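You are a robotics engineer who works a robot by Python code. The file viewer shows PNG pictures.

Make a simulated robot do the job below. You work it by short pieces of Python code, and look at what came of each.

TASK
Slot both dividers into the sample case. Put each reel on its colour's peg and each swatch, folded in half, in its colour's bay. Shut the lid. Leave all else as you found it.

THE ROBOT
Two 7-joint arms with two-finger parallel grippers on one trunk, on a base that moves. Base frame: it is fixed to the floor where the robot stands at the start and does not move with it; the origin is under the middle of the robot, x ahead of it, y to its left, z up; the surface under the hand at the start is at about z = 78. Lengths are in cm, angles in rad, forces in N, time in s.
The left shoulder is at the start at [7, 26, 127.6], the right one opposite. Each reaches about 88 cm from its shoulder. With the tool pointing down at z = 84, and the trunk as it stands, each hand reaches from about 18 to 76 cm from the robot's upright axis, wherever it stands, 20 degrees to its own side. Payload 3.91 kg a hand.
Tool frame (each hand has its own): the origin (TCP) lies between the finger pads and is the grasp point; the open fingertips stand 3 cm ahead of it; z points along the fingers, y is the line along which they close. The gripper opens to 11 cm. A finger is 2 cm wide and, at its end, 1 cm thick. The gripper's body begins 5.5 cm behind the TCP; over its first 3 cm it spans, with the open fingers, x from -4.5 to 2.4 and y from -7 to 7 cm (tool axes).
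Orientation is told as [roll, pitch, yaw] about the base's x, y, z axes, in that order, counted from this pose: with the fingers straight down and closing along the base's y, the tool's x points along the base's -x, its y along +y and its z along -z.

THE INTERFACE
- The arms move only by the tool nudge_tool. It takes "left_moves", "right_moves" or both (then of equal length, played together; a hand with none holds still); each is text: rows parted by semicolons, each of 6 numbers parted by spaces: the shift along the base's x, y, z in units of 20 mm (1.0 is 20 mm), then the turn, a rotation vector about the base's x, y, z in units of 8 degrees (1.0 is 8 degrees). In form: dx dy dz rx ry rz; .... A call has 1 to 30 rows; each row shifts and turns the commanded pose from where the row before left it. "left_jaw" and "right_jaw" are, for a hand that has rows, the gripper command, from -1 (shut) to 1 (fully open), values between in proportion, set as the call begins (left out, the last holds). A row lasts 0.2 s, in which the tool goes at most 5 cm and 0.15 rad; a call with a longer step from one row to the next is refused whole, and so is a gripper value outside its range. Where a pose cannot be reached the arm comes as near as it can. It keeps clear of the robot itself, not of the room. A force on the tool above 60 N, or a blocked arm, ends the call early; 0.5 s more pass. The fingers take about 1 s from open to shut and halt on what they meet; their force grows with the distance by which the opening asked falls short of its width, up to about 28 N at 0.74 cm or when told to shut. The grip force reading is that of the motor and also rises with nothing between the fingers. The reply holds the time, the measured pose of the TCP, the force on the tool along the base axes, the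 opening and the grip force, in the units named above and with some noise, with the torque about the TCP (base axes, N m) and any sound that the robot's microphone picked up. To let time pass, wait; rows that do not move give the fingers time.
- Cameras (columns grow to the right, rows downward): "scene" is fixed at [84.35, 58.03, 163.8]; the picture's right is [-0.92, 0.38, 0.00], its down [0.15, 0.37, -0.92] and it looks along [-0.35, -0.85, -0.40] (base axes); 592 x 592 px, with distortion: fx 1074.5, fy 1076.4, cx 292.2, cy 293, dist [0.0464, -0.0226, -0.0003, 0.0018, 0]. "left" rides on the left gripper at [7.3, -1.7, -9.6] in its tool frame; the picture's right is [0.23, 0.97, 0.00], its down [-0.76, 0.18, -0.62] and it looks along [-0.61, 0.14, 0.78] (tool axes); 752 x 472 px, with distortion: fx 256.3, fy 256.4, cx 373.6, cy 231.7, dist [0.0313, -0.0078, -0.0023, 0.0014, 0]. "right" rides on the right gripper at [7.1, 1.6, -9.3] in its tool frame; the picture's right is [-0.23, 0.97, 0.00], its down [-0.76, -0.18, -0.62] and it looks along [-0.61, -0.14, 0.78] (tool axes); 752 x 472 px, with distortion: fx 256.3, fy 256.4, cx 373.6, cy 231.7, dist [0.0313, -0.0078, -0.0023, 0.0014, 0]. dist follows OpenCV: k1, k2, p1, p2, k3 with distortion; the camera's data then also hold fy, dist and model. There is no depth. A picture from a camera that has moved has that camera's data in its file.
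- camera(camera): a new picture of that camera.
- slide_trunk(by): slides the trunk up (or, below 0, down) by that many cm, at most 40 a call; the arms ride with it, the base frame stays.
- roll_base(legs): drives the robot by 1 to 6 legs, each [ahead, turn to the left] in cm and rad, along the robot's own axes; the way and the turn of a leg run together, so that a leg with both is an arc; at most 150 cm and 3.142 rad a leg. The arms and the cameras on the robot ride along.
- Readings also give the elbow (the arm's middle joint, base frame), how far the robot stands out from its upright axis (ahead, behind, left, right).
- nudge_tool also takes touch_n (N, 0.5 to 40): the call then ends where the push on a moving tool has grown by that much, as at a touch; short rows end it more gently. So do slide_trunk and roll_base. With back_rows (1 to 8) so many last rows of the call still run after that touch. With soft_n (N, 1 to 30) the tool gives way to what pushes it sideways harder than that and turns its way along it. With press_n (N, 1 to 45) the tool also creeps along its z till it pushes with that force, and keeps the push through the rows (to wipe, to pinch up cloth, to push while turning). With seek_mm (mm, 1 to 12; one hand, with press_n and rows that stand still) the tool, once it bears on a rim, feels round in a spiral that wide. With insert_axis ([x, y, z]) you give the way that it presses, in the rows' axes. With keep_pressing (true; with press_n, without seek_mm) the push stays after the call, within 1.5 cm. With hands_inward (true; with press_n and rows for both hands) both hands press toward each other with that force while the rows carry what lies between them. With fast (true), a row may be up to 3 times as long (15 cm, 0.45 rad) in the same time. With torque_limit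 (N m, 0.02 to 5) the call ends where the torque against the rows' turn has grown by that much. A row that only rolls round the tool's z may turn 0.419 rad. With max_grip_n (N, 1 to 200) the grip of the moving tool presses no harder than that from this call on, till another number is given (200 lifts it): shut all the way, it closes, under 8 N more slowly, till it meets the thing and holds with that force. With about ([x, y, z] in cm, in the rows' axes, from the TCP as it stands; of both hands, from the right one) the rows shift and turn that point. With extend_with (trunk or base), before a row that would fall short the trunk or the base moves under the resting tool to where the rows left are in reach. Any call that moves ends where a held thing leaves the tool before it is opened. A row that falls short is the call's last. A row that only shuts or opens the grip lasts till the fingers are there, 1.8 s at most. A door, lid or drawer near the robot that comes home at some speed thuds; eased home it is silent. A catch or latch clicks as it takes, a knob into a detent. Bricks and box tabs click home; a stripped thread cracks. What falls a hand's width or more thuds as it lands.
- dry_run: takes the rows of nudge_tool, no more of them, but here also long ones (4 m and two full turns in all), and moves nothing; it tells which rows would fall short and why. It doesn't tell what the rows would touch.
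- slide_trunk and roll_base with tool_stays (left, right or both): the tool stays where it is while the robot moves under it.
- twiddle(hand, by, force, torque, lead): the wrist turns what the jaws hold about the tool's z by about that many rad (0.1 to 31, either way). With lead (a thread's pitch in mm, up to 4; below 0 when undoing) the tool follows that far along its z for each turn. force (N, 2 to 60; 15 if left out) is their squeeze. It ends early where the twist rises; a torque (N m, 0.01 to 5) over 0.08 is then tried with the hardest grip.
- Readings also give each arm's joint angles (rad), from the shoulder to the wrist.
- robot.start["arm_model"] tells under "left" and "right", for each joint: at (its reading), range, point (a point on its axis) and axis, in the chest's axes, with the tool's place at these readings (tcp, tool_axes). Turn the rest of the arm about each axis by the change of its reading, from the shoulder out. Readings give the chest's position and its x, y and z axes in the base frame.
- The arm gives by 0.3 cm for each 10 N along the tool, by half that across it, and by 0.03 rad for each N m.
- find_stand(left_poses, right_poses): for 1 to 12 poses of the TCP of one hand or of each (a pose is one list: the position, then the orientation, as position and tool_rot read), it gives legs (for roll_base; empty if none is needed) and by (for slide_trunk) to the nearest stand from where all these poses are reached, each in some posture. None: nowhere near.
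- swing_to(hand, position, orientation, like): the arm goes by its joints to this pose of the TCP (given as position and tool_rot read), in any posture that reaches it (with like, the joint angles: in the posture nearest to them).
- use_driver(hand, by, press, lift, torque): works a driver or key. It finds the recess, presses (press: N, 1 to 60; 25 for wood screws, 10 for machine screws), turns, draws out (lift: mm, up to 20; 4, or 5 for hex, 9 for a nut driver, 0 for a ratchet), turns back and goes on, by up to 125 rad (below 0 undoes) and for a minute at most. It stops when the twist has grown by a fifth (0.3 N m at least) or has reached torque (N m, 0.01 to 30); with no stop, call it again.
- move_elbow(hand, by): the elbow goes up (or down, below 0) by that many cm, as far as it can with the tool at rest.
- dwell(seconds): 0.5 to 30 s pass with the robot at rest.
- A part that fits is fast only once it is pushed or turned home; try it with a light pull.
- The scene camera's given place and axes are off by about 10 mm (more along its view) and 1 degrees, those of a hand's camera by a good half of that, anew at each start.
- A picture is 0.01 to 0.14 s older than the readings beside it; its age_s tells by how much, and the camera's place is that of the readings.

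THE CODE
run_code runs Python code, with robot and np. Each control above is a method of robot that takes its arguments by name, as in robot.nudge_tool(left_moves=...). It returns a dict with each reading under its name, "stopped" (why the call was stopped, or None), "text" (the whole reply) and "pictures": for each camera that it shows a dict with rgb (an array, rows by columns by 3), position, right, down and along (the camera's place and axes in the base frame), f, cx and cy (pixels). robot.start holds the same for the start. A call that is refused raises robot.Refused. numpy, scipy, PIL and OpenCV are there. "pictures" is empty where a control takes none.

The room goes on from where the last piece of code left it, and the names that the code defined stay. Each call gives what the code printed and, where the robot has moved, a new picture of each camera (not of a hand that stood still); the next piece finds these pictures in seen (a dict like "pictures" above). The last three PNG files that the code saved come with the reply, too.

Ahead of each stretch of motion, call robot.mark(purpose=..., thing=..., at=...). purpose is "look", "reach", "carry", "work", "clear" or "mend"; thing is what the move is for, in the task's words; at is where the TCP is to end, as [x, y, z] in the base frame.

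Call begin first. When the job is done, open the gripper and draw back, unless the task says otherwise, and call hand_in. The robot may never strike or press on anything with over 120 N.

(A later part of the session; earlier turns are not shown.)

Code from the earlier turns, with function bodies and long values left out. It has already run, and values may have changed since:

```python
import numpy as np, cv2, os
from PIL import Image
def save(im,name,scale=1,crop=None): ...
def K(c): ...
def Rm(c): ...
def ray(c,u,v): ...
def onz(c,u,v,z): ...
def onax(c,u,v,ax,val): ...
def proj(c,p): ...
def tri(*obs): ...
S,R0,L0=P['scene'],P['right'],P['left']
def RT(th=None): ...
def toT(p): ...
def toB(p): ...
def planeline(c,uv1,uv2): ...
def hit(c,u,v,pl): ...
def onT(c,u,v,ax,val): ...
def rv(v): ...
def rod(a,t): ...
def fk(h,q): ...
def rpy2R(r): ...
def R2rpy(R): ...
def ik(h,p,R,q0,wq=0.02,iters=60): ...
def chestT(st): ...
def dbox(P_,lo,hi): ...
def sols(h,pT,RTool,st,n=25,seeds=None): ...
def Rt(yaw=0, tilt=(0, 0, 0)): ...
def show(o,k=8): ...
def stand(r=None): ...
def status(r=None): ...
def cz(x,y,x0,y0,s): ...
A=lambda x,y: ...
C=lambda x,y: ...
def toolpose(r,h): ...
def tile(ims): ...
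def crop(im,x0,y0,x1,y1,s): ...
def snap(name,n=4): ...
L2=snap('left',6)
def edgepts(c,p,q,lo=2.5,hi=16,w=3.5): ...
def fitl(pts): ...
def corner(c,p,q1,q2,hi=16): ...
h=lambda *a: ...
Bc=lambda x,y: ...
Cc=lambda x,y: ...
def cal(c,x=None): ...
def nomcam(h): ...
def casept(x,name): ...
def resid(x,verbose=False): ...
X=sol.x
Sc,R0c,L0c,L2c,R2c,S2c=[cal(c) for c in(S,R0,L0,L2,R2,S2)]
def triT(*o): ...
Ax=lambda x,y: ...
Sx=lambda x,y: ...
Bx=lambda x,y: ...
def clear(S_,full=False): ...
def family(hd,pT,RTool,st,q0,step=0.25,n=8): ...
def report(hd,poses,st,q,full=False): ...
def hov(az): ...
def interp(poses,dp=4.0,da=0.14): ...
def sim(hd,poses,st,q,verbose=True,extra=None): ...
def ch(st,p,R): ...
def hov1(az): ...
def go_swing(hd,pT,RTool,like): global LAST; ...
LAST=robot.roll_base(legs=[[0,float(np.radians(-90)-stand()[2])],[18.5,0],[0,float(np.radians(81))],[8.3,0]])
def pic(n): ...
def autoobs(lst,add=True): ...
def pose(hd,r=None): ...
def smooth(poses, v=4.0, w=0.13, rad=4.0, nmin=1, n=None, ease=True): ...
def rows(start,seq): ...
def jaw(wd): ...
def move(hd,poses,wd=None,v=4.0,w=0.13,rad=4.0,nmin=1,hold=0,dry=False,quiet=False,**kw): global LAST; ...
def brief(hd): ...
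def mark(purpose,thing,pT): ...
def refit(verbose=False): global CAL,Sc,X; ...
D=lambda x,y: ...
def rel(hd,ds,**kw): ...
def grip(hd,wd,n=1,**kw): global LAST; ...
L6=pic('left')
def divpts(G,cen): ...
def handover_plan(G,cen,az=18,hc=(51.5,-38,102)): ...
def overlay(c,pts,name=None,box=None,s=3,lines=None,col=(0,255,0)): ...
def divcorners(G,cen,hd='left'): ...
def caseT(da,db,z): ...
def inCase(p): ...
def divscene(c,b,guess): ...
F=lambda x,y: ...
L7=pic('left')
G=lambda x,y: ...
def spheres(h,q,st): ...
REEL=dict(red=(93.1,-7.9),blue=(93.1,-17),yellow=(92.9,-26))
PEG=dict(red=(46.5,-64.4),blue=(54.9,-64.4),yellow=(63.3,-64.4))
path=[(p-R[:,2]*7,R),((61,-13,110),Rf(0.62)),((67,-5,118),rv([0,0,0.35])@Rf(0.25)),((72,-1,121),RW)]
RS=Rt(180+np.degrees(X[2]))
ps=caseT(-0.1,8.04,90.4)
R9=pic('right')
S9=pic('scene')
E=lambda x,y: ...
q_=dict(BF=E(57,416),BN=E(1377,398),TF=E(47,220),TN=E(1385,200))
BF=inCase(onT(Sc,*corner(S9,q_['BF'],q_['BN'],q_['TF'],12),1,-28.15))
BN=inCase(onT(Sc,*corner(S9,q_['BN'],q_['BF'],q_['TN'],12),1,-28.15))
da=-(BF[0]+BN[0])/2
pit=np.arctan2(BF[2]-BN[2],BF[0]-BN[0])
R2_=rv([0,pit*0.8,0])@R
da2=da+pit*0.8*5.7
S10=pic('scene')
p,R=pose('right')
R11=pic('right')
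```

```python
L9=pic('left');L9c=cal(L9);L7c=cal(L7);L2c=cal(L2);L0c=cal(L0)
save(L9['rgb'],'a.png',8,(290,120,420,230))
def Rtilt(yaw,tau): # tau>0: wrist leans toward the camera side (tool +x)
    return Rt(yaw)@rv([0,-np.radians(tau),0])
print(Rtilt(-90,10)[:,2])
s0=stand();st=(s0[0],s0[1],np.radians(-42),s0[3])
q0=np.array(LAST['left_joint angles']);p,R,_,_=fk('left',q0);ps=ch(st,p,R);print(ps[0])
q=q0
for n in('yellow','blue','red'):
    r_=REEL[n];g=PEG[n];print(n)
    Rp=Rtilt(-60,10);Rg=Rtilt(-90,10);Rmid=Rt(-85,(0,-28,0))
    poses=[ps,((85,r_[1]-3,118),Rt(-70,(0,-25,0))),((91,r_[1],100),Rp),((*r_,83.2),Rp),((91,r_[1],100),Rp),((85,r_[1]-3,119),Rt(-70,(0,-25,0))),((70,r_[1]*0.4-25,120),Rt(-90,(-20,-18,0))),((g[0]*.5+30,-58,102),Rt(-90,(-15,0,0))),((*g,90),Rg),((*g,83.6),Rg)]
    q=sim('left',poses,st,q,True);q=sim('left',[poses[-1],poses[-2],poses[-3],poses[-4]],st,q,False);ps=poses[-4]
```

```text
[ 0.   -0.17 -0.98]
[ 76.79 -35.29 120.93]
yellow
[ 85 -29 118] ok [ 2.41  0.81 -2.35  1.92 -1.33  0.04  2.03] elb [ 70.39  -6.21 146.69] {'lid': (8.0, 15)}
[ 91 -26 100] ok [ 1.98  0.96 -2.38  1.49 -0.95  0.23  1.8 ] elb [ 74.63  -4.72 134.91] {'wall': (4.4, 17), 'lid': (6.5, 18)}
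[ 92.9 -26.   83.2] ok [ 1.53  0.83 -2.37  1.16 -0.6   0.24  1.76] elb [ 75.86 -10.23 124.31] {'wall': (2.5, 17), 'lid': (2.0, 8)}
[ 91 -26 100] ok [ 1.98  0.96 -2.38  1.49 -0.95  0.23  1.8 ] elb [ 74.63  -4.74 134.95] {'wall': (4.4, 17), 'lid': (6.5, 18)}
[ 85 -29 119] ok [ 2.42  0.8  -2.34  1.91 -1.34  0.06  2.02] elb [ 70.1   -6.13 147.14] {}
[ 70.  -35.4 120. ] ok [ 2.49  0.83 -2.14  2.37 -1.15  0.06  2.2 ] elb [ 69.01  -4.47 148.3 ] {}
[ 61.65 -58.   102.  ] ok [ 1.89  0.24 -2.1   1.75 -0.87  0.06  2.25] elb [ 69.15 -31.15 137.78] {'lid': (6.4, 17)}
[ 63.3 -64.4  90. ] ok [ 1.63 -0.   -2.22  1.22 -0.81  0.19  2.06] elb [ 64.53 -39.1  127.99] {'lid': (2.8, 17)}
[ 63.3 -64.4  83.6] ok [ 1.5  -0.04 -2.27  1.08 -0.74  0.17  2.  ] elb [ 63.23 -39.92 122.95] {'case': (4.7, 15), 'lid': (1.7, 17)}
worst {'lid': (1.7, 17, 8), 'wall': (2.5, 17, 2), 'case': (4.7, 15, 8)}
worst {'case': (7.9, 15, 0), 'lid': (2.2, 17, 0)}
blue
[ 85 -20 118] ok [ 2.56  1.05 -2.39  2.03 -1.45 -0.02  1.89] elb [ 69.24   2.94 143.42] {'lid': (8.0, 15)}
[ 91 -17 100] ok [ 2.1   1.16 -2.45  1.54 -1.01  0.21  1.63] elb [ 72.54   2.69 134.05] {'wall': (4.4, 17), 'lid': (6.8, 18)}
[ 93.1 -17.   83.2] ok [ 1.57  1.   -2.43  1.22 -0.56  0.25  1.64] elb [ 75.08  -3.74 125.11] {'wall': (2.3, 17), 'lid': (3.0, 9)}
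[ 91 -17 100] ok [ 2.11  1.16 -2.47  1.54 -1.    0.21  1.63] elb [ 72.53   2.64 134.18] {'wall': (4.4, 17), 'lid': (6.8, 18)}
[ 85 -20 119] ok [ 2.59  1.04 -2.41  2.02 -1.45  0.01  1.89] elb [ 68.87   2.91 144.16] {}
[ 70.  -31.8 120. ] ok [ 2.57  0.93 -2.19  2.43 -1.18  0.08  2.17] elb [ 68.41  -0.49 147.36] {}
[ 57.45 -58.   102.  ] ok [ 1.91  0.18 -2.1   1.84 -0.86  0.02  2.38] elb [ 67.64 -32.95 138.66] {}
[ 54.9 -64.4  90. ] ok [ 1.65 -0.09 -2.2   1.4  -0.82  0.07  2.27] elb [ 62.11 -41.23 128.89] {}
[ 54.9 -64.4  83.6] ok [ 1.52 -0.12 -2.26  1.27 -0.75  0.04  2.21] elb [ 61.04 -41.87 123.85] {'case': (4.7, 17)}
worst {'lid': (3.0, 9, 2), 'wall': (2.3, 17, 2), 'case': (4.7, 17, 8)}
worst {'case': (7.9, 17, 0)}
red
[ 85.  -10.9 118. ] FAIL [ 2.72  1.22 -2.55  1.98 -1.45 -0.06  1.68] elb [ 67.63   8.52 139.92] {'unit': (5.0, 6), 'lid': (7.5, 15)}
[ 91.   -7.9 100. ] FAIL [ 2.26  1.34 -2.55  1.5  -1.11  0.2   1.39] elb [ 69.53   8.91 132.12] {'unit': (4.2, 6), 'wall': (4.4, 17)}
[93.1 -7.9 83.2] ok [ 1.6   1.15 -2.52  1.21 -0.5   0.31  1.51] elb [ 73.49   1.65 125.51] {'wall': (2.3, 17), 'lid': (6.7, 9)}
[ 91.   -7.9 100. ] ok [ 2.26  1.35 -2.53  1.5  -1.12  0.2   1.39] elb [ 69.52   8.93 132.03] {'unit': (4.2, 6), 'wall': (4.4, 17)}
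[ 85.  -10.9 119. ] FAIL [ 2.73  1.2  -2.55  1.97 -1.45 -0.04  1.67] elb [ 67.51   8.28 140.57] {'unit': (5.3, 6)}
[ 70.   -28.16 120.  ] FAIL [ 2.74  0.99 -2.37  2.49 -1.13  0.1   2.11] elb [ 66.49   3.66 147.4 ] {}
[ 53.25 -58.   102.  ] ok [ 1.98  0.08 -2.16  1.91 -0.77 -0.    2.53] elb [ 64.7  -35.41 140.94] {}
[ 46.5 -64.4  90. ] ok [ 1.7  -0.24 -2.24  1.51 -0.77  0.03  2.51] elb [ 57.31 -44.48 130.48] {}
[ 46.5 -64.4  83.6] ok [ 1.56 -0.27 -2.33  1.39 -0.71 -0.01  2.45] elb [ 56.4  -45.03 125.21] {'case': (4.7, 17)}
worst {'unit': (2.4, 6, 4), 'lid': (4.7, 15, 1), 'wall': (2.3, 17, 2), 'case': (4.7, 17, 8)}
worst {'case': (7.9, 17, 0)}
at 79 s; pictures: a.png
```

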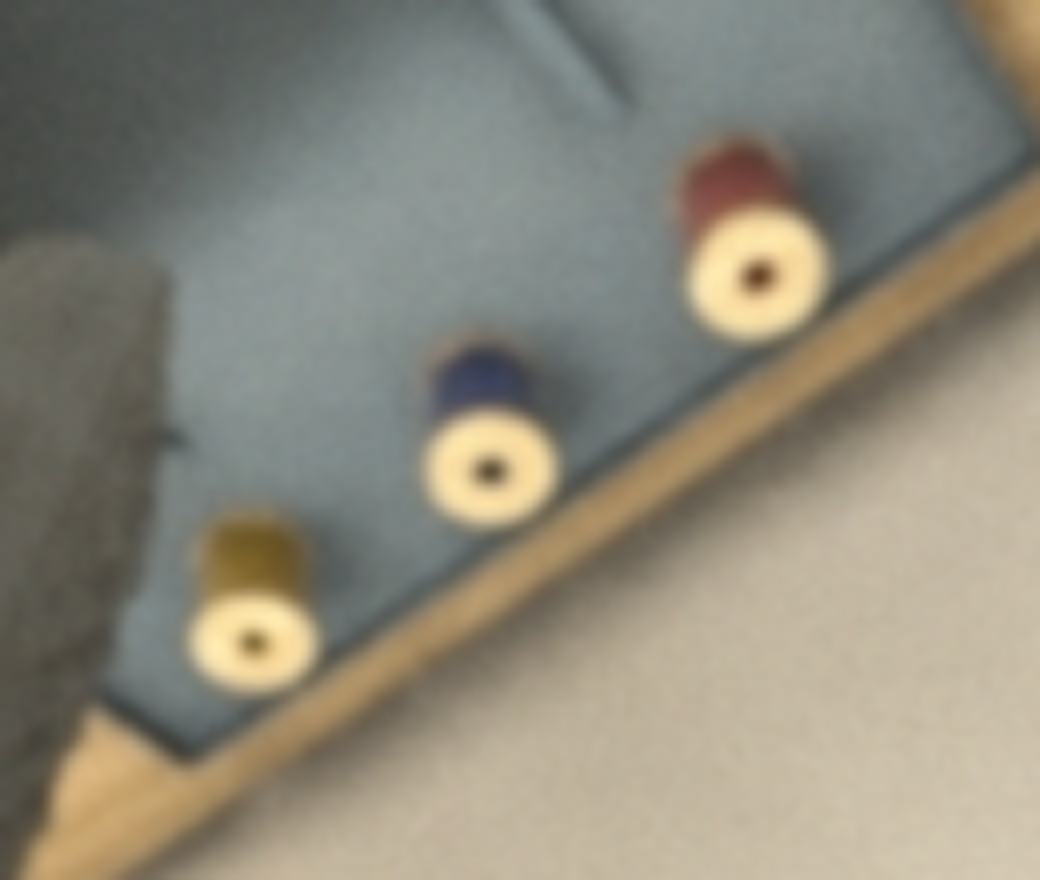

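```python
H=lambda x,y:cz(x,y,290,120,8)
print('red',triT((L9c,*H(758,275)),(L7c,*G(838,577)),(cal(L6),*D(1227,626))),'yellow',triT((L9c,*H(254,642)),(L7c,*G(515,1104)),(L2c,*A(483,1044))),'blue',triT((L9c,*H(490,470)),(L0c,*cz(497,623,60,100,6))),onT(L9c,*H(490,470),2,82.15),onT(L9c,*H(758,275),2,82.15),onT(L9c,*H(254,642),2,82.15))
for zc in(127.6,133,137):
  for hd_ in (-42,-47):
    st=(s0[0],s0[1],np.radians(hd_),zc);print(zc,hd_)
    for p,R in[((92.9,-26,82.5),Rtilt(-60,10)),((63.3,-64.4,82.9),Rtilt(-90,10)),((46.5,-64.4,82.9),Rtilt(-90,10))]:
        res=family('left',p,R,st,[1.5,0.5,-2.3,1.1,-0.7,0.2,1.9])
        if not res:print('  unreach');continue
        print('  ',[(round(f[2],2),round(f[3],2),clear(spheres('left',f,st))) for f in res[0][::2]])
```

```text
red (array([93.13, -7.82, 82.26]), [0.05, 0.05, 0.02]) yellow (array([ 92.97, -25.91,  82.28]), [0.08, 0.05, 0.05]) blue (array([ 92.76, -16.78,  82.83]), [0.15, 0.15]) [ 93.17 -16.91  82.15] [93.25 -7.84 82.15] [ 93.13 -25.96  82.15]
127.6 -42
   [(np.float64(-2.53), np.float64(1.16), (1.9, 'lid', 8)), (np.float64(-2.18), np.float64(1.12), (1.1, 'lid', 8)), (np.float64(-1.81), np.float64(1.06), (-0.5, 'lid', 7)), (np.float64(-1.43), np.float64(1.0), (-2.3, 'lid', 7)), (np.float64(-1.05), np.float64(0.94), (-2.9, 'lid', 7))]
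   [(np.float64(-2.55), np.float64(1.12), (1.6, 'lid', 17)), (np.float64(-2.37), np.float64(1.08), (1.6, 'lid', 17)), (np.float64(-2.06), np.float64(1.01), (1.6, 'lid', 17)), (np.float64(-1.74), np.float64(0.93), (1.6, 'lid', 17)), (np.float64(-1.4), np.float64(0.86), (1.6, 'lid', 17)), (np.float64(-1.06), np.float64(0.81), (0.5, 'lid', 12))]
   [(np.float64(-2.54), np.float64(1.4), (4.0, 'case', 17)), (np.float64(-2.26), np.float64(1.36), (4.0, 'case', 17)), (np.float64(-1.97), np.float64(1.3), (4.0, 'case', 17)), (np.float64(-1.66), np.float64(1.24), (4.0, 'case', 17)), (np.float64(-1.34), np.float64(1.18), (4.0, 'case', 17)), (np.float64(-1.28), np.float64(1.17), (4.0, 'case', 15))]
127.6 -47
   [(np.float64(-2.54), np.float64(1.25), (2.5, 'wall', 17)), (np.float64(-2.18), np.float64(1.21), (1.9, 'lid', 8)), (np.float64(-1.8), np.float64(1.17), (0.5, 'lid', 7)), (np.float64(-1.42), np.float64(1.12), (-1.2, 'lid', 7)), (np.float64(-1.03), np.float64(1.07), (-2.0, 'lid', 7))]
   [(np.float64(-2.55), np.float64(1.25), (1.6, 'lid', 17)), (np.float64(-2.36), np.float64(1.22), (1.6, 'lid', 17)), (np.float64(-2.04), np.float64(1.17), (1.6, 'lid', 17)), (np.float64(-1.71), np.float64(1.1), (1.6, 'lid', 17)), (np.float64(-1.37), np.float64(1.04), (1.6, 'lid', 17)), (np.float64(-1.02), np.float64(0.98), (0.3, 'lid', 12))]
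   [(np.float64(-2.55), np.float64(1.5), (4.0, 'case', 17)), (np.float64(-2.26), np.float64(1.46), (4.0, 'case', 17)), (np.float64(-1.96), np.float64(1.41), (4.0, 'case', 17)), (np.float64(-1.65), np.float64(1.36), (4.0, 'case', 17)), (np.float64(-1.33), np.float64(1.3), (4.0, 'case', 15))]
133 -42
   [(np.float64(-2.54), np.float64(1.01), (2.0, 'lid', 8)), (np.float64(-2.34), np.float64(0.98), (1.5, 'lid', 8)), (np.float64(-1.99), np.float64(0.93), (0.7, 'lid', 8)), (np.float64(-1.63), np.float64(0.86), (-0.5, 'lid', 7)), (np.float64(-1.26), np.float64(0.78), (-2.5, 'lid', 7)), (np.float64(-0.88), np.float64(0.72), (-4.4, 'lid', 7))]
   [(np.float64(-2.55), np.float64(0.93), (1.6, 'lid', 17)), (np.float64(-2.27), np.float64(0.87), (1.6, 'lid', 17)), (np.float64(-1.95), np.float64(0.78), (1.6, 'lid', 17)), (np.float64(-1.62), np.float64(0.7), (1.6, 'lid', 17)), (np.float64(-1.28), np.float64(0.65), (1.6, 'lid', 17)), (np.float64(-0.94), np.float64(0.64), (0.6, 'lid', 12))]
   [(np.float64(-2.55), np.float64(1.24), (4.0, 'case', 17)), (np.float64(-2.32), np.float64(1.21), (4.0, 'case', 17)), (np.float64(-2.02), np.float64(1.15), (4.0, 'case', 17)), (np.float64(-1.7), np.float64(1.1), (4.0, 'case', 17)), (np.float64(-1.38), np.float64(1.05), (4.0, 'case', 17)), (np.float64(-1.06), np.float64(1.02), (4.0, 'case', 17))]
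133 -47
   [(np.float64(-2.52), np.float64(1.1), (2.5, 'wall', 17)), (np.float64(-2.17), np.float64(1.07), (2.2, 'lid', 8)), (np.float64(-1.79), np.float64(1.02), (1.2, 'lid', 8)), (np.float64(-1.41), np.float64(0.96), (-0.6, 'lid', 7)), (np.float64(-1.03), np.float64(0.9), (-2.7, 'lid', 7))]
   [(np.float64(-2.55), np.float64(1.09), (1.6, 'lid', 17)), (np.float64(-2.24), np.float64(1.04), (1.6, 'lid', 17)), (np.float64(-1.92), np.float64(0.97), (1.6, 'lid', 17)), (np.float64(-1.58), np.float64(0.91), (1.6, 'lid', 17)), (np.float64(-1.23), np.float64(0.85), (1.4, 'lid', 12)), (np.float64(-0.89), np.float64(0.83), (0.0, 'lid', 12))]
   [(np.float64(-2.55), np.float64(1.35), (4.0, 'case', 15)), (np.float64(-2.32), np.float64(1.32), (4.0, 'case', 17)), (np.float64(-2.01), np.float64(1.27), (4.0, 'case', 17)), (np.float64(-1.68), np.float64(1.22), (4.0, 'case', 17)), (np.float64(-1.36), np.float64(1.17), (4.0, 'case', 17)), (np.float64(-1.03), np.float64(1.13), (4.0, 'case', 17))]
137 -42
   [(np.float64(-2.54), np.float64(0.85), (1.4, 'lid', 8)), (np.float64(-2.34), np.float64(0.82), (1.0, 'lid', 8)), (np.float64(-2.0), np.float64(0.75), (0.3, 'lid', 8)), (np.float64(-1.65), np.float64(0.66), (-0.5, 'lid', 8)), (np.float64(-1.29), np.float64(0.56), (-1.2, 'lid', 8)), (np.float64(-0.93), np.float64(0.49), (-2.3, 'lid', 7))]
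   [(np.float64(-2.55), np.float64(0.74), (1.6, 'lid', 17)), (np.float64(-2.32), np.float64(0.67), (1.6, 'lid', 17)), (np.float64(-2.01), np.float64(0.55), (1.6, 'lid', 17)), (np.float64(-1.68), np.float64(0.44), (1.6, 'lid', 17)), (np.float64(-1.35), np.float64(0.39), (1.6, 'lid', 17)), (np.float64(-1.01), np.float64(0.44), (1.6, 'lid', 17))]
   [(np.float64(-2.54), np.float64(1.1), (4.0, 'case', 15)), (np.float64(-2.37), np.float64(1.07), (4.0, 'case', 17)), (np.float64(-2.06), np.float64(1.01), (4.0, 'case', 17)), (np.float64(-1.73), np.float64(0.96), (4.0, 'case', 17)), (np.float64(-1.41), np.float64(0.93), (4.0, 'case', 17)), (np.float64(-1.1), np.float64(0.93), (4.0, 'case', 17))]
137 -47
   [(np.float64(-2.54), np.float64(0.96), (2.5, 'wall', 17)), (np.float64(-2.33), np.float64(0.94), (2.3, 'lid', 8)), (np.float64(-1.98), np.float64(0.89), (1.5, 'lid', 8)), (np.float64(-1.61), np.float64(0.83), (0.6, 'lid', 8)), (np.float64(-1.24), np.float64(0.76), (-0.6, 'lid', 7)), (np.float64(-0.86), np.float64(0.69), (-2.4, 'lid', 7))]
   [(np.float64(-2.55), np.float64(0.93), (1.6, 'lid', 17)), (np.float64(-2.28), np.float64(0.88), (1.6, 'lid', 17)), (np.float64(-1.95), np.float64(0.81), (1.6, 'lid', 17)), (np.float64(-1.61), np.float64(0.74), (1.6, 'lid', 17)), (np.float64(-1.27), np.float64(0.7), (1.6, 'lid', 17)), (np.float64(-0.93), np.float64(0.69), (0.8, 'lid', 12))]
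   [(np.float64(-2.55), np.float64(1.22), (4.0, 'case', 15)), (np.float64(-2.35), np.float64(1.19), (4.0, 'case', 17)), (np.float64(-2.04), np.float64(1.14), (4.0, 'case', 17)), (np.float64(-1.71), np.float64(1.09), (4.0, 'case', 17)), (np.float64(-1.38), np.float64(1.06), (4.0, 'case', 17)), (np.float64(-1.06), np.float64(1.05), (4.0, 'case', 17))]
at 79 s; pictures: none, as the robot has not moved
```

```python
np.set_printoptions(legacy='1.25')
for zc in(127.6,):
  for hd_ in (-36,-42,-50):
    st=(s0[0],s0[1],np.radians(hd_),zc)
    for yaw,tau in((-90,0),(-90,15),(-90,25),(-80,25),(-75,30)):
        out=[]
        for p,R in[((93,-26,82.5),Rtilt(yaw,tau)),((93,-26,100),Rtilt(yaw,tau)),((93,-7.9,82.5),Rtilt(yaw,tau)),((46.5,-64.4,82.9),Rtilt(-90,tau))]:
            res=family('left',p,R,st,[1.5,0.5,-2.3,1.1,-0.7,0.2,1.9])
            if not res:out.append('unreach');continue
            fs=[f for f in res[0] if f[2]<-1.7];out.append((min(clear(spheres('left',f,st)) for f in fs),round(fs[0][1],2)))
        print(hd_,yaw,tau,out)
```

```text
-36 -90 0 [((-4.0, 'lid', 7), 0.47), ((1.5, 'wall', 17), 0.57), ((1.5, 'wall', 17), 0.84), 'unreach']
-36 -90 15 [((-2.1, 'lid', 7), 0.63), ((1.5, 'wall', 17), 0.74), ((1.5, 'wall', 17), 0.95), ((3.8, 'case', 17), -0.38)]
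-36 -90 25 [((-0.9, 'lid', 7), 0.71), ((1.5, 'wall', 17), 0.84), ((1.5, 'wall', 17), 1.0), ((2.5, 'case', 18), -0.38)]
-36 -80 25 [((-0.6, 'lid', 8), 0.73), ((2.1, 'wall', 17), 0.86), ((2.1, 'wall', 17), 1.04), ((2.5, 'case', 18), -0.38)]
-36 -75 30 [((-0.2, 'lid', 8), 0.77), ((2.6, 'wall', 17), 0.92), ((2.6, 'wall', 17), 1.08), ((1.5, 'case', 18), -0.35)]
-42 -90 0 [((-0.6, 'lid', 7), 0.66), ((1.5, 'wall', 17), 0.76), ((1.5, 'wall', 17), 1.02), ((4.0, 'case', 17), -0.38)]
-42 -90 15 [((-0.7, 'lid', 7), 0.81), ((1.5, 'wall', 17), 0.93), ((1.5, 'wall', 17), 1.13), ((3.8, 'case', 17), -0.35)]
-42 -90 25 [((0.4, 'lid', 8), 0.88), ((1.5, 'wall', 17), 1.03), ((1.5, 'wall', 17), 1.17), ((2.5, 'case', 18), -0.28)]
-42 -80 25 [((0.4, 'lid', 8), 0.91), ((2.1, 'wall', 17), 1.05), ((2.1, 'wall', 17), 1.21), ((2.5, 'case', 18), -0.28)]
-42 -75 30 [((0.8, 'lid', 8), 0.95), ((2.6, 'wall', 17), 1.12), ((2.6, 'wall', 17), 1.24), ((1.5, 'case', 18), -0.25)]
-50 -90 0 [((0.8, 'lid', 6), 0.9), ((1.5, 'wall', 17), 1.02), ((1.5, 'wall', 17), 1.25), ((4.0, 'case', 15), -0.28)]
-50 -90 15 [((0.9, 'lid', 7), 1.05), ((1.5, 'wall', 17), 1.2), ((1.5, 'wall', 17), 1.35), ((3.8, 'case', 15), -0.2)]
-50 -90 25 [((1.4, 'lid', 8), 1.12), ((1.5, 'wall', 17), 1.3), ((1.5, 'wall', 17), 1.38), ((2.5, 'case', 18), -0.14)]
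-50 -80 25 [((1.2, 'lid', 8), 1.14), ((2.1, 'wall', 17), 1.34), ((2.1, 'wall', 17), 1.42), ((2.5, 'case', 18), -0.14)]
-50 -75 30 [((1.6, 'lid', 8), 1.18), ((2.6, 'wall', 17), 1.41), ((2.6, 'wall', 17), 1.44), ((1.5, 'case', 18), -0.1)]
at 79 s; pictures: none, as the robot has not moved
```

```python
mark("reach","yellow reel",(93,-26,90))
LAST=robot.roll_base(legs=[[0,float(np.radians(-49)-stand()[2])]]);status()
Rp=Rtilt(-65,10)
path=[((86,-30,117),Rt(-75,(0,-20,0))),((91.5,-26,103),Rp),((93,-25.95,91),Rp)]
q=sim('left',[pose('left')]+smooth([pose('left')]+path),stand(),LAST['left_joint angles'],True)
move('left',path,dry=True)
```

```text
t 82.1 stopped None stand [ 15.48 -26.52 -48.56 127.58]
left T [ 75.43 -42.23 121.  ] z [ 0.16 -0.14 -0.98] y [0.99 0.02 0.16] F [-0.15  0.69  0.7 ] w 7.0 g 0.0 
    q [ 2.42  0.74 -2.21  1.93 -1.27  0.36  1.95] elb [ 71.1  -14.59 148.8 ] (6.7, 'wshelf', 16)
right T [ 15.49 -79.81 110.02] z [ 0.  0. -1.] y [-0.63 -0.78 -0.  ] F [ 0.   0.  -0.2] w 3.2 g 0.0 
    q [ 2.22  0.94 -2.11  2.3  -1.33  0.28 -0.45] elb [ -7.78 -83.5  141.  ] (39.2, 'case', 15)
[ 76.62 -40.86 120.55] ok [ 2.43  0.76 -2.23  1.94 -1.29  0.33  1.95] elb [ 71.39 -13.66 148.37] {'wshelf': (7.6, 16)}
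[ 78.75 -38.39 119.74] ok [ 2.44  0.81 -2.27  1.95 -1.32  0.28  1.94] elb [ 71.77 -12.01 147.63] {}
[ 81.12 -35.65 118.85] ok [ 2.46  0.86 -2.32  1.94 -1.35  0.22  1.92] elb [ 72.14 -10.27 146.72] {}
[ 83.49 -32.9  117.95] ok [ 2.47  0.91 -2.36  1.93 -1.37  0.15  1.9 ] elb [ 72.46  -8.61 145.72] {}
[ 85.74 -30.46 116.3 ] ok [ 2.46  0.97 -2.4   1.89 -1.38  0.1   1.87] elb [ 72.94  -6.98 144.17] {'lid': (7.4, 15)}
[ 87.43 -28.96 113.36] ok [ 2.42  1.03 -2.43  1.84 -1.33  0.09  1.83] elb [ 73.64  -5.57 141.9 ] {'lid': (6.3, 15)}
[ 88.75 -28.   110.  ] ok [ 2.35  1.09 -2.44  1.76 -1.25  0.11  1.77] elb [ 74.25  -4.56 139.58] {'wall': (7.6, 17), 'lid': (5.6, 18)}
[ 90.07 -27.04 106.64] ok [ 2.28  1.13 -2.45  1.67 -1.17  0.15  1.72] elb [ 74.72  -3.92 137.48] {'wall': (5.7, 17), 'lid': (5.5, 18)}
[ 91.2  -26.3  103.17] ok [ 2.19  1.15 -2.46  1.58 -1.08  0.2   1.68] elb [ 75.19  -3.92 135.64] {'wall': (4.2, 17), 'lid': (6.7, 18)}
[ 91.93 -25.99  99.52] ok [ 2.08  1.14 -2.46  1.53 -0.98  0.21  1.66] elb [ 75.71  -4.58 134.02] {'wall': (3.3, 17)}
[ 92.4  -25.97  95.82] ok [ 1.97  1.12 -2.46  1.48 -0.88  0.2   1.66] elb [ 76.24  -5.68 132.42] {'wall': (2.8, 17)}
[ 92.79 -25.96  92.67] ok [ 1.87  1.1  -2.46  1.43 -0.8   0.2   1.65] elb [ 76.65  -6.79 130.92] {'wall': (2.4, 17)}
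[ 93.   -25.95  91.  ] ok [ 1.82  1.09 -2.46  1.4  -0.75  0.21  1.65] elb [ 76.85  -7.44 130.04] {'wall': (2.2, 17), 'lid': (7.2, 9)}
worst {'wshelf': (7.6, 16, 0), 'lid': (5.5, 18, 7), 'wall': (2.2, 17, 12)}
13 every row is in reach
at 82 s; pictures: scene, right, left
```

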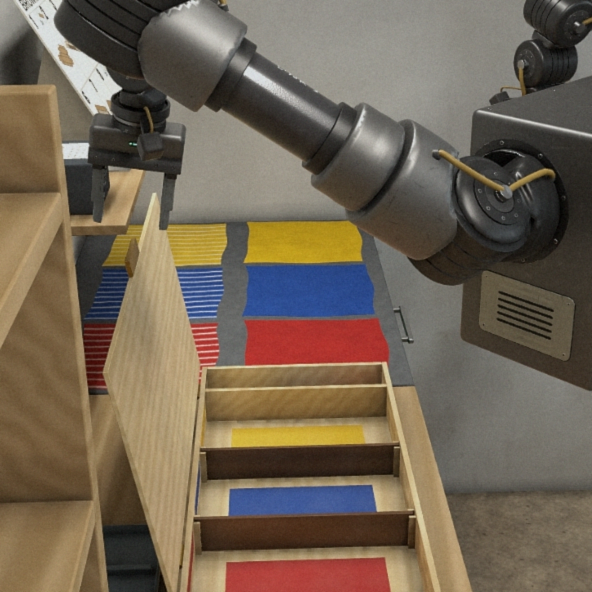

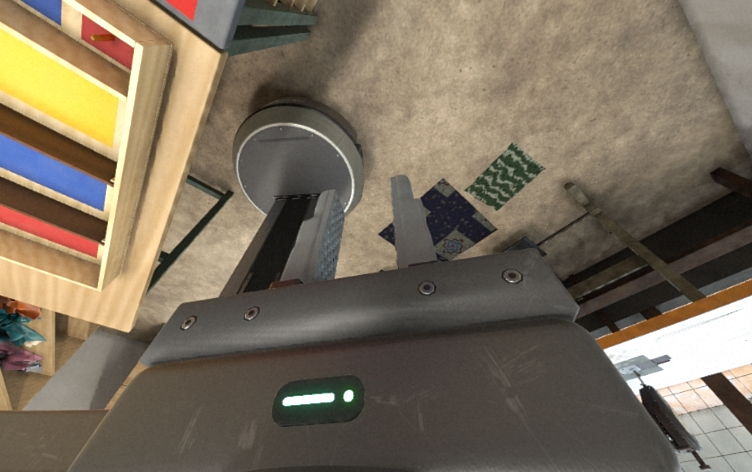

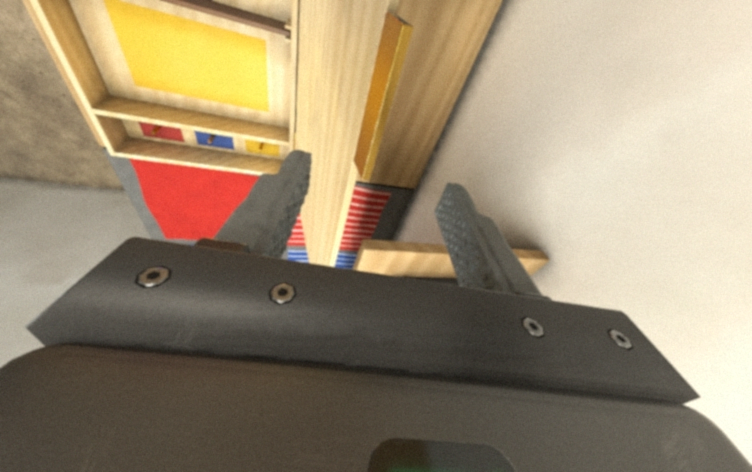

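```python
L12=pic('left');R12=pic('right');S12=pic('scene');L12c=cal(L12)
print('shelf',triT((L12c,366,240),(Sc,*h(254,452))),onT(L12c,547,257,1,-52.4),onT(L12c,541,251,1,-52.4),'table edge',onT(L12c,415,188,2,77.7))
save(L12['rgb'],'b.png',4,(280,0,480,290))
move('left',path,wd=5.5)
L13=pic('left');save(L13['rgb'],'a.png',4,(220,40,560,290))
```

```text
shelf (array([ 77.56, -50.91, 114.53]), [0.24, 0.24]) [ 99.11 -52.4  114.29] [ 98.87 -52.4  113.45] table edge [ 99.97 -71.49  77.7 ]
left t 85.2 stop None T [ 92.93 -26.02  90.96] z [0.074, -0.158, -0.985] y [0.905, 0.425, 0.0] F [0.  0.  0.4] M [ 0.    0.02 -0.01] w 5.5 g 0.0 
   q [ 1.65  1.15 -2.12  1.37 -0.93  0.13  1.55] elb [ 76.53  -6.03 127.3 ] zc 127.56 {'wall': (2.3, 17), 'lid': (6.5, 8)} ["left joints allow a turn about the tool's z of: [4.712, -1.571]"]
at 85 s; pictures: scene, left, b.png, a.png
```

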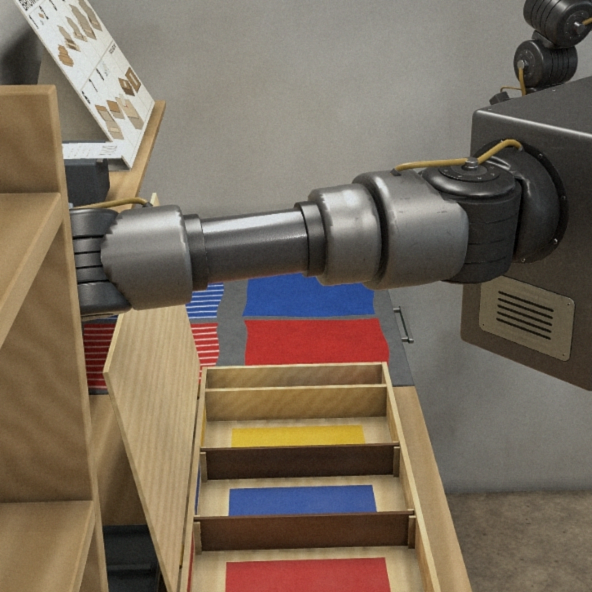

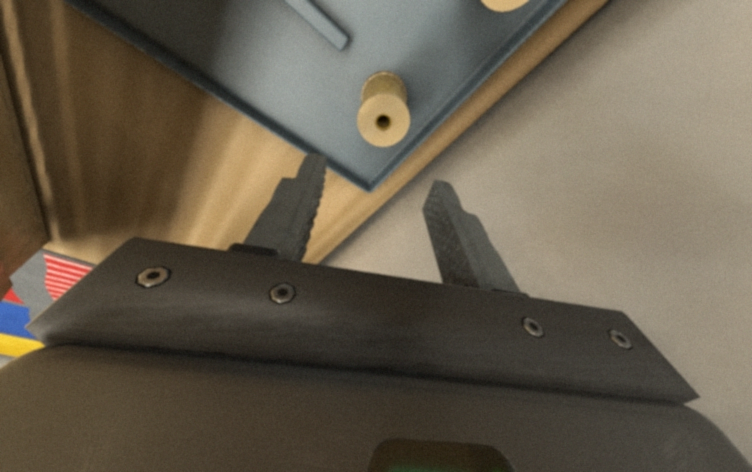

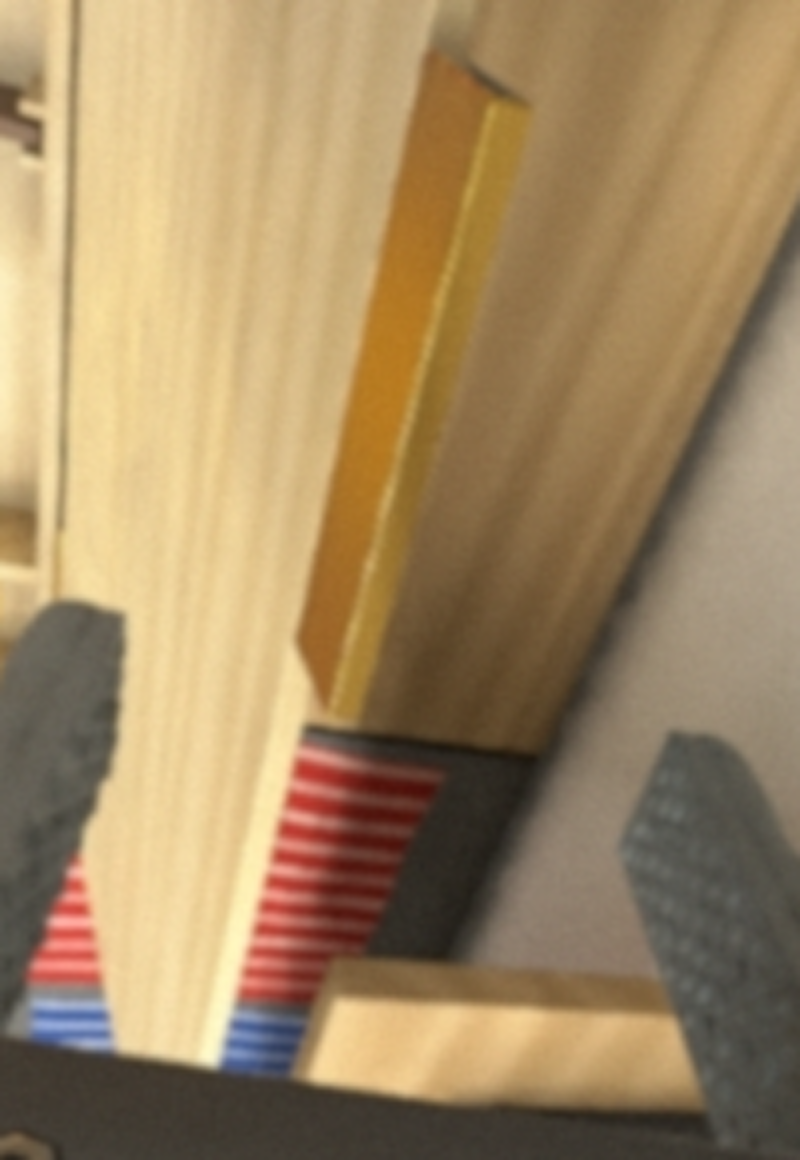

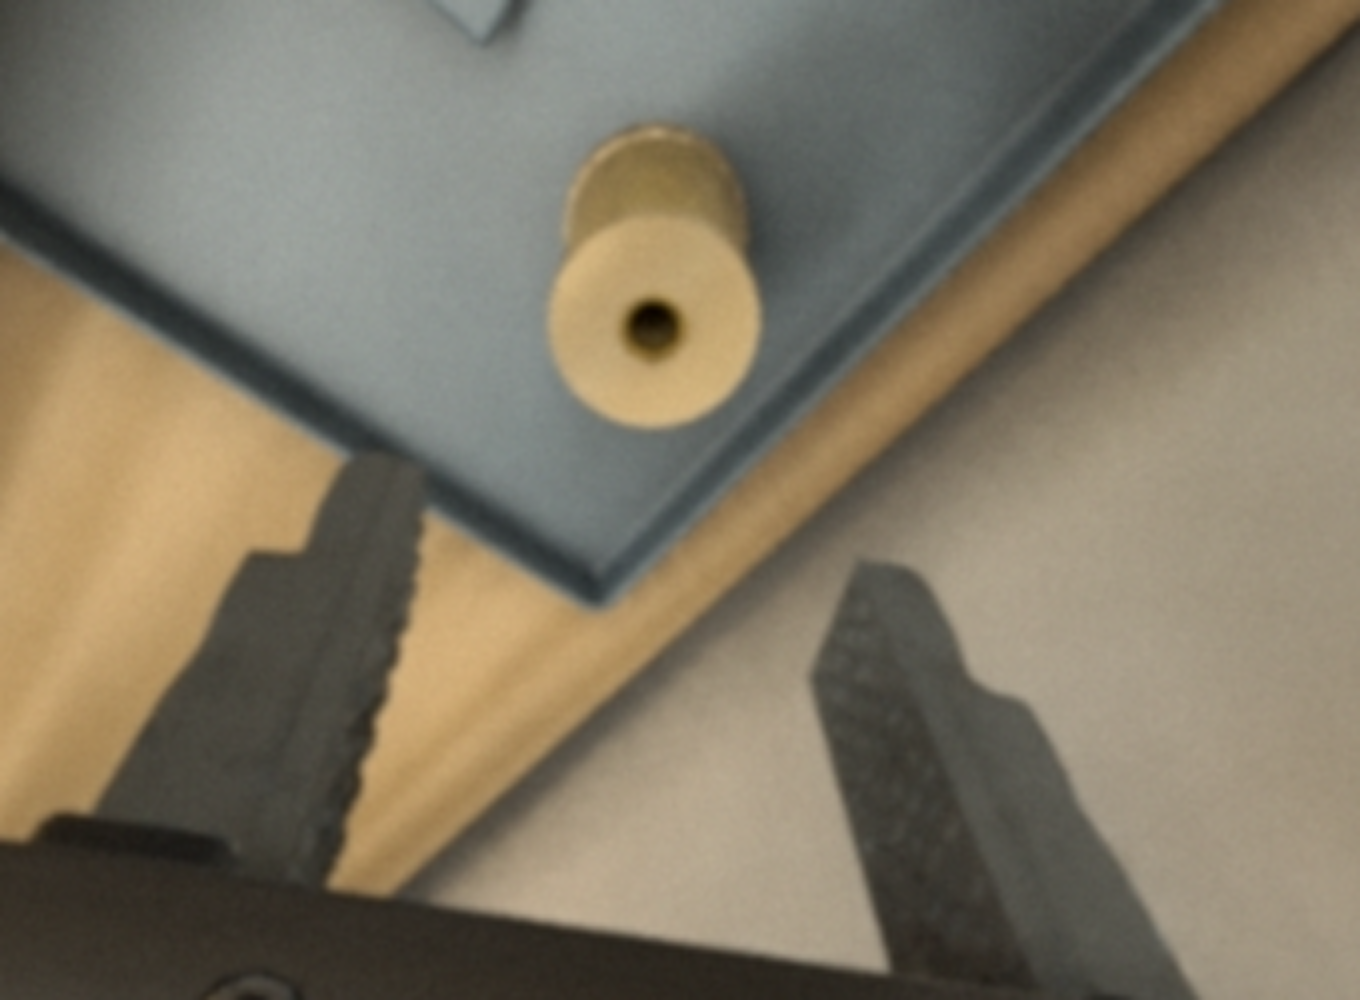

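```python
L13c=cal(L13);ctr=onT(L13c,*D(654,329),2,82.2);print(ctr,onT(L13c,*D(548,322),2,82.2),onT(L13c,*D(761,322),2,82.2),triT((L13c,*D(654,329)),(L7c,*G(515,1104))))
p,R=pose('left');tgt=np.r_[ctr[:2]-1.3*Rp[:2,2]-0.1*Rp[:2,1],82.7];print(tgt)
res=family('left',tgt,Rp,stand(),LAST['left_joint angles']);print(res[1],clear(spheres('left',res[1],stand()),True))
mark("reach","yellow reel",tgt)
move('left',[(tgt+[0,0,5],Rp),(tgt,Rp)],v=2.5,rad=2)
L14=pic('left')
grip('left',0,max_grip_n=18)
L15=pic('left');Image.fromarray(tile([crop(L14['rgb'],280,120,480,290,4),crop(L15['rgb'],280,120,480,290,4)])).save('a.png')
```

```text
[ 93.08 -25.7   82.2 ] [ 91.65 -26.69  82.2 ] [ 94.37 -24.53  82.2 ] (array([ 92.9 , -25.61,  82.49]), [0.1, 0.1])
[ 92.89 -25.53  82.7 ]
[ 1.43  1.07 -2.14  1.23 -0.71  0.16  1.55] {'wall': (2.3, 17), 'lid': (2.2, 8)}
left t 86.7 stop None T [ 92.91 -25.49  82.71] z [0.072, -0.156, -0.985] y [0.908, 0.419, 0.0] F [-0.34 -0.23  0.2 ] M [ 0.04 -0.03  0.01] w 5.5 g 0.1 
   q [ 1.44  1.07 -2.15  1.23 -0.71  0.16  1.54] elb [ 76.81  -8.48 123.1 ] zc 127.52 {'wall': (2.3, 17), 'lid': (2.2, 8)} ["left joints allow a turn about the tool's z of: [4.712, -1.571]"]
left t 88.2 stop None T [ 92.94 -25.48  82.71] z [0.071, -0.155, -0.985] y [0.908, 0.419, 0.0] F [-0.3   0.53  1.3 ] M [-0.01 -0.05  0.  ] w 3.32 g 16.9 
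   q [ 1.44  1.07 -2.15  1.23 -0.71  0.16  1.54] elb [ 76.81  -8.48 123.  ] zc 127.52 {'wall': (2.2, 17), 'lid': (2.2, 8)} ["left joints allow a turn about the tool's z of: [4.712, -1.571]"]
at 88 s; pictures: scene, left, a.png
```

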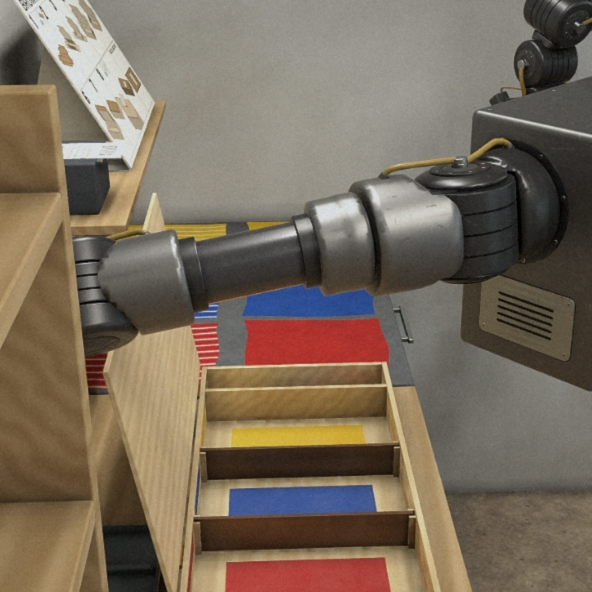

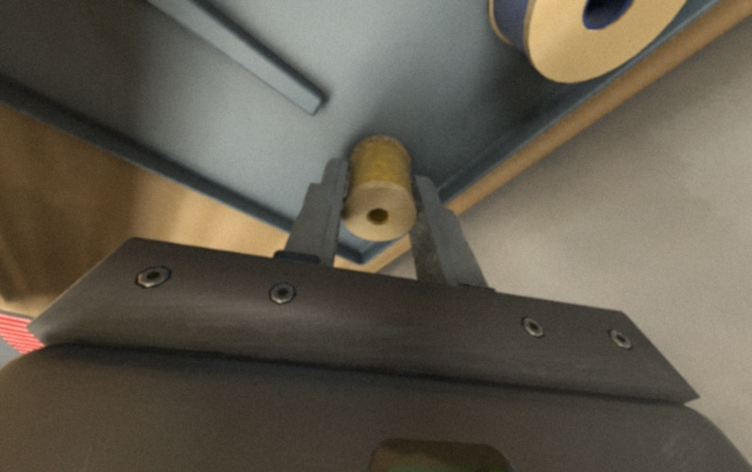

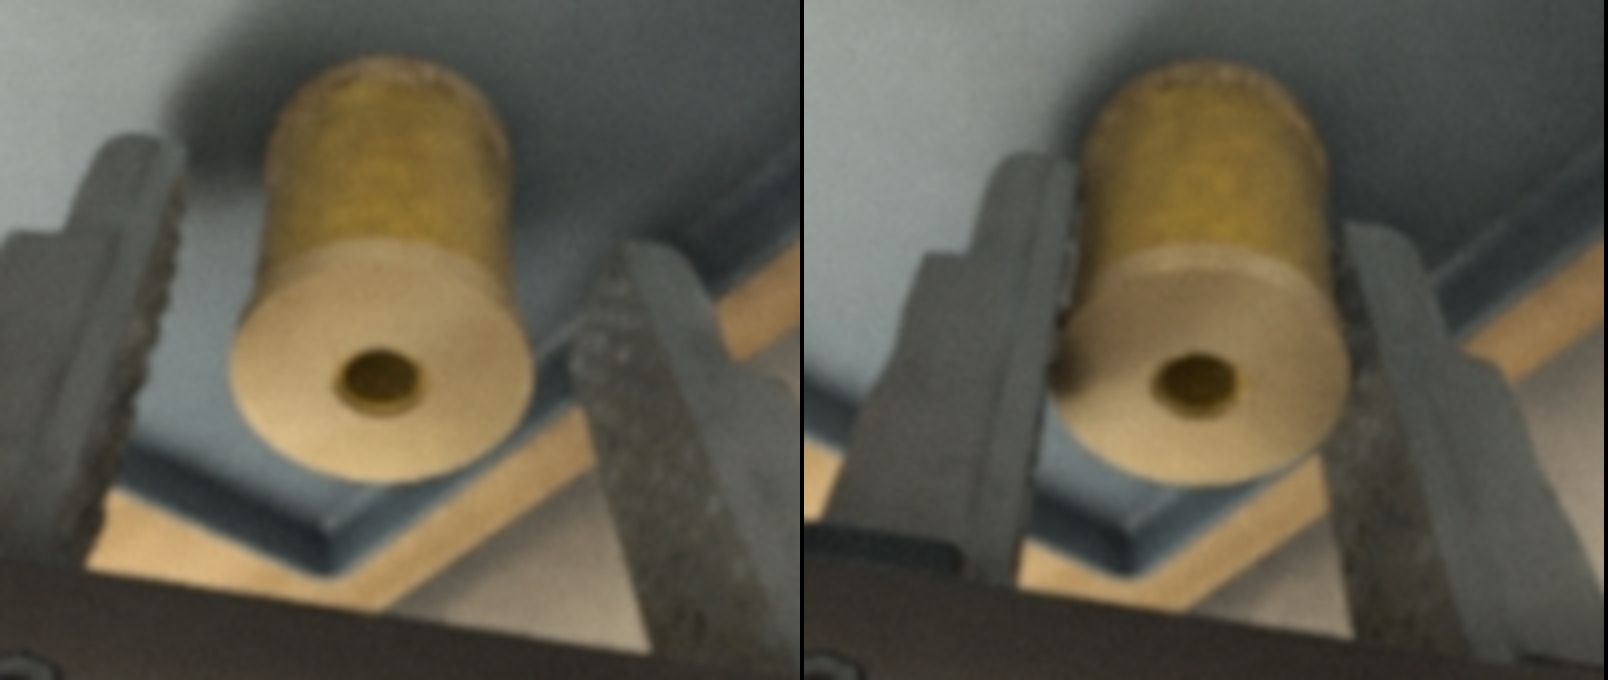

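```python
t_,e_=triT((L13c,*D(654,329)),(cal(L14),374.6,215.4));print(t_,e_)
def reel_in_tool(c,uv,ztop=82.25):
    p,R=pose('left');top=onT(cal(c),*uv,2,ztop);return R.T@(top-p),R.T@np.array([0,0,-1.])
RT_top,RT_ax=reel_in_tool(L15,(378.1,216.1),t_[2]);print(RT_top,RT_ax)
Rg=Rtilt(-90,10)
def peg_pose(g,z): 
    off=Rg@RT_top;return np.array([g[0]-off[0],g[1]-off[1],z])
def carry_path(r_,g):
    return [((r_[0]-0.3,r_[1],90),Rp),((91,-26,102),Rp),((86,-29,120),Rt(-75,(0,-22,0))),((71,-37,121.5),Rt(-90,(-15,-18,0))),((min(g[0],62)*.6+24,-56,106),Rt(-90,(-15,0,0))),(peg_pose(g,97),Rg),(peg_pose(g,91),Rg)]
REELS=np.array([[*(RT_top+RT_ax*t),1.8] for t in(0.5,3.3)])
pg_=caseT(8.4,-27.95,0)[:2];print(pg_)
path=carry_path((92.94,-25.5),pg_)
seq=smooth([pose('left')]+path,v=4.5);print(len(seq))
q=sim('left',[pose('left')]+seq,stand(),LAST['left_joint angles'],False,extra=REELS)
move('left',path,dry=True,v=4.5)
```

```text
[ 93.06 -25.7   82.21] [0.01, 0.01]
[-0.17  0.21  0.54] [0.17 0.   0.99]
[ 63.29 -64.45]
23
worst {'table': (1.7, 20, 0), 'wall': (2.3, 17, 0), 'lid': (2.2, 20, 12), 'case': (1.5, 20, 22), 'wshelf': (7.7, 8, 21)}
23 every row is in reach
at 88 s; pictures: scene
```

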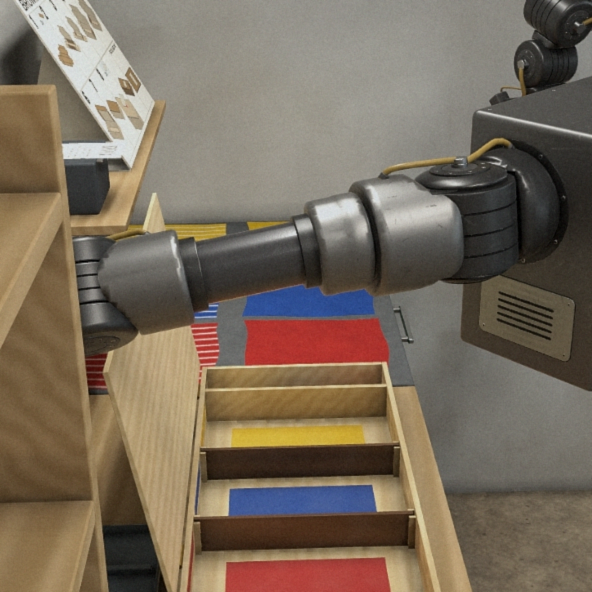

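```python
def carry_path(r_,g):
    return [((r_[0]-0.3,r_[1],90),Rp),((91,-26,102),Rp),((86,-28,122),Rt(-75,(0,-24,0))),((71,-35,123.5),Rt(-90,(-15,-20,0))),((min(g[0],62)*.6+24,-56,106),Rt(-90,(-15,0,0))),(peg_pose(g,97),Rg),(peg_pose(g,91),Rg)]
def reach_ok(hd,path,**kw):
    s0=pose(hd);rs=rows(s0,smooth([s0]+list(path),**kw));t=robot.dry_run(**{hd+'_moves':';'.join(rs[:30])})['text'];
    if 'every row is in reach' not in t: print(t);return False
    return True
path=carry_path((92.94,-25.5),pg_)
assert reach_ok('left',path,v=4.5)
mark("carry","yellow reel",peg_pose(pg_,83.1))
move('left',path,v=4.5)
L16=pic('left');save(L16['rgb'],'a.png',5,(250,60,510,290))
```

```text
left t 93.5 stop None T [ 63.05 -64.18  90.94] z [0.004, -0.174, -0.985] y [1.0, 0.002, 0.004] F [-0.19 -0.07  0.5 ] M [ 0.02 -0.02  0.  ] w 3.32 g 16.1 
   q [ 1.65  0.18 -2.18  1.42 -0.84  0.07  2.12] elb [ 67.89 -39.84 129.3 ] zc 127.96 {'wshelf': (7.6, 8), 'lid': (3.1, 17)} ["left joints allow a turn about the tool's z of: [5.236, -1.047]"]
at 94 s; pictures: scene, left, a.png
```

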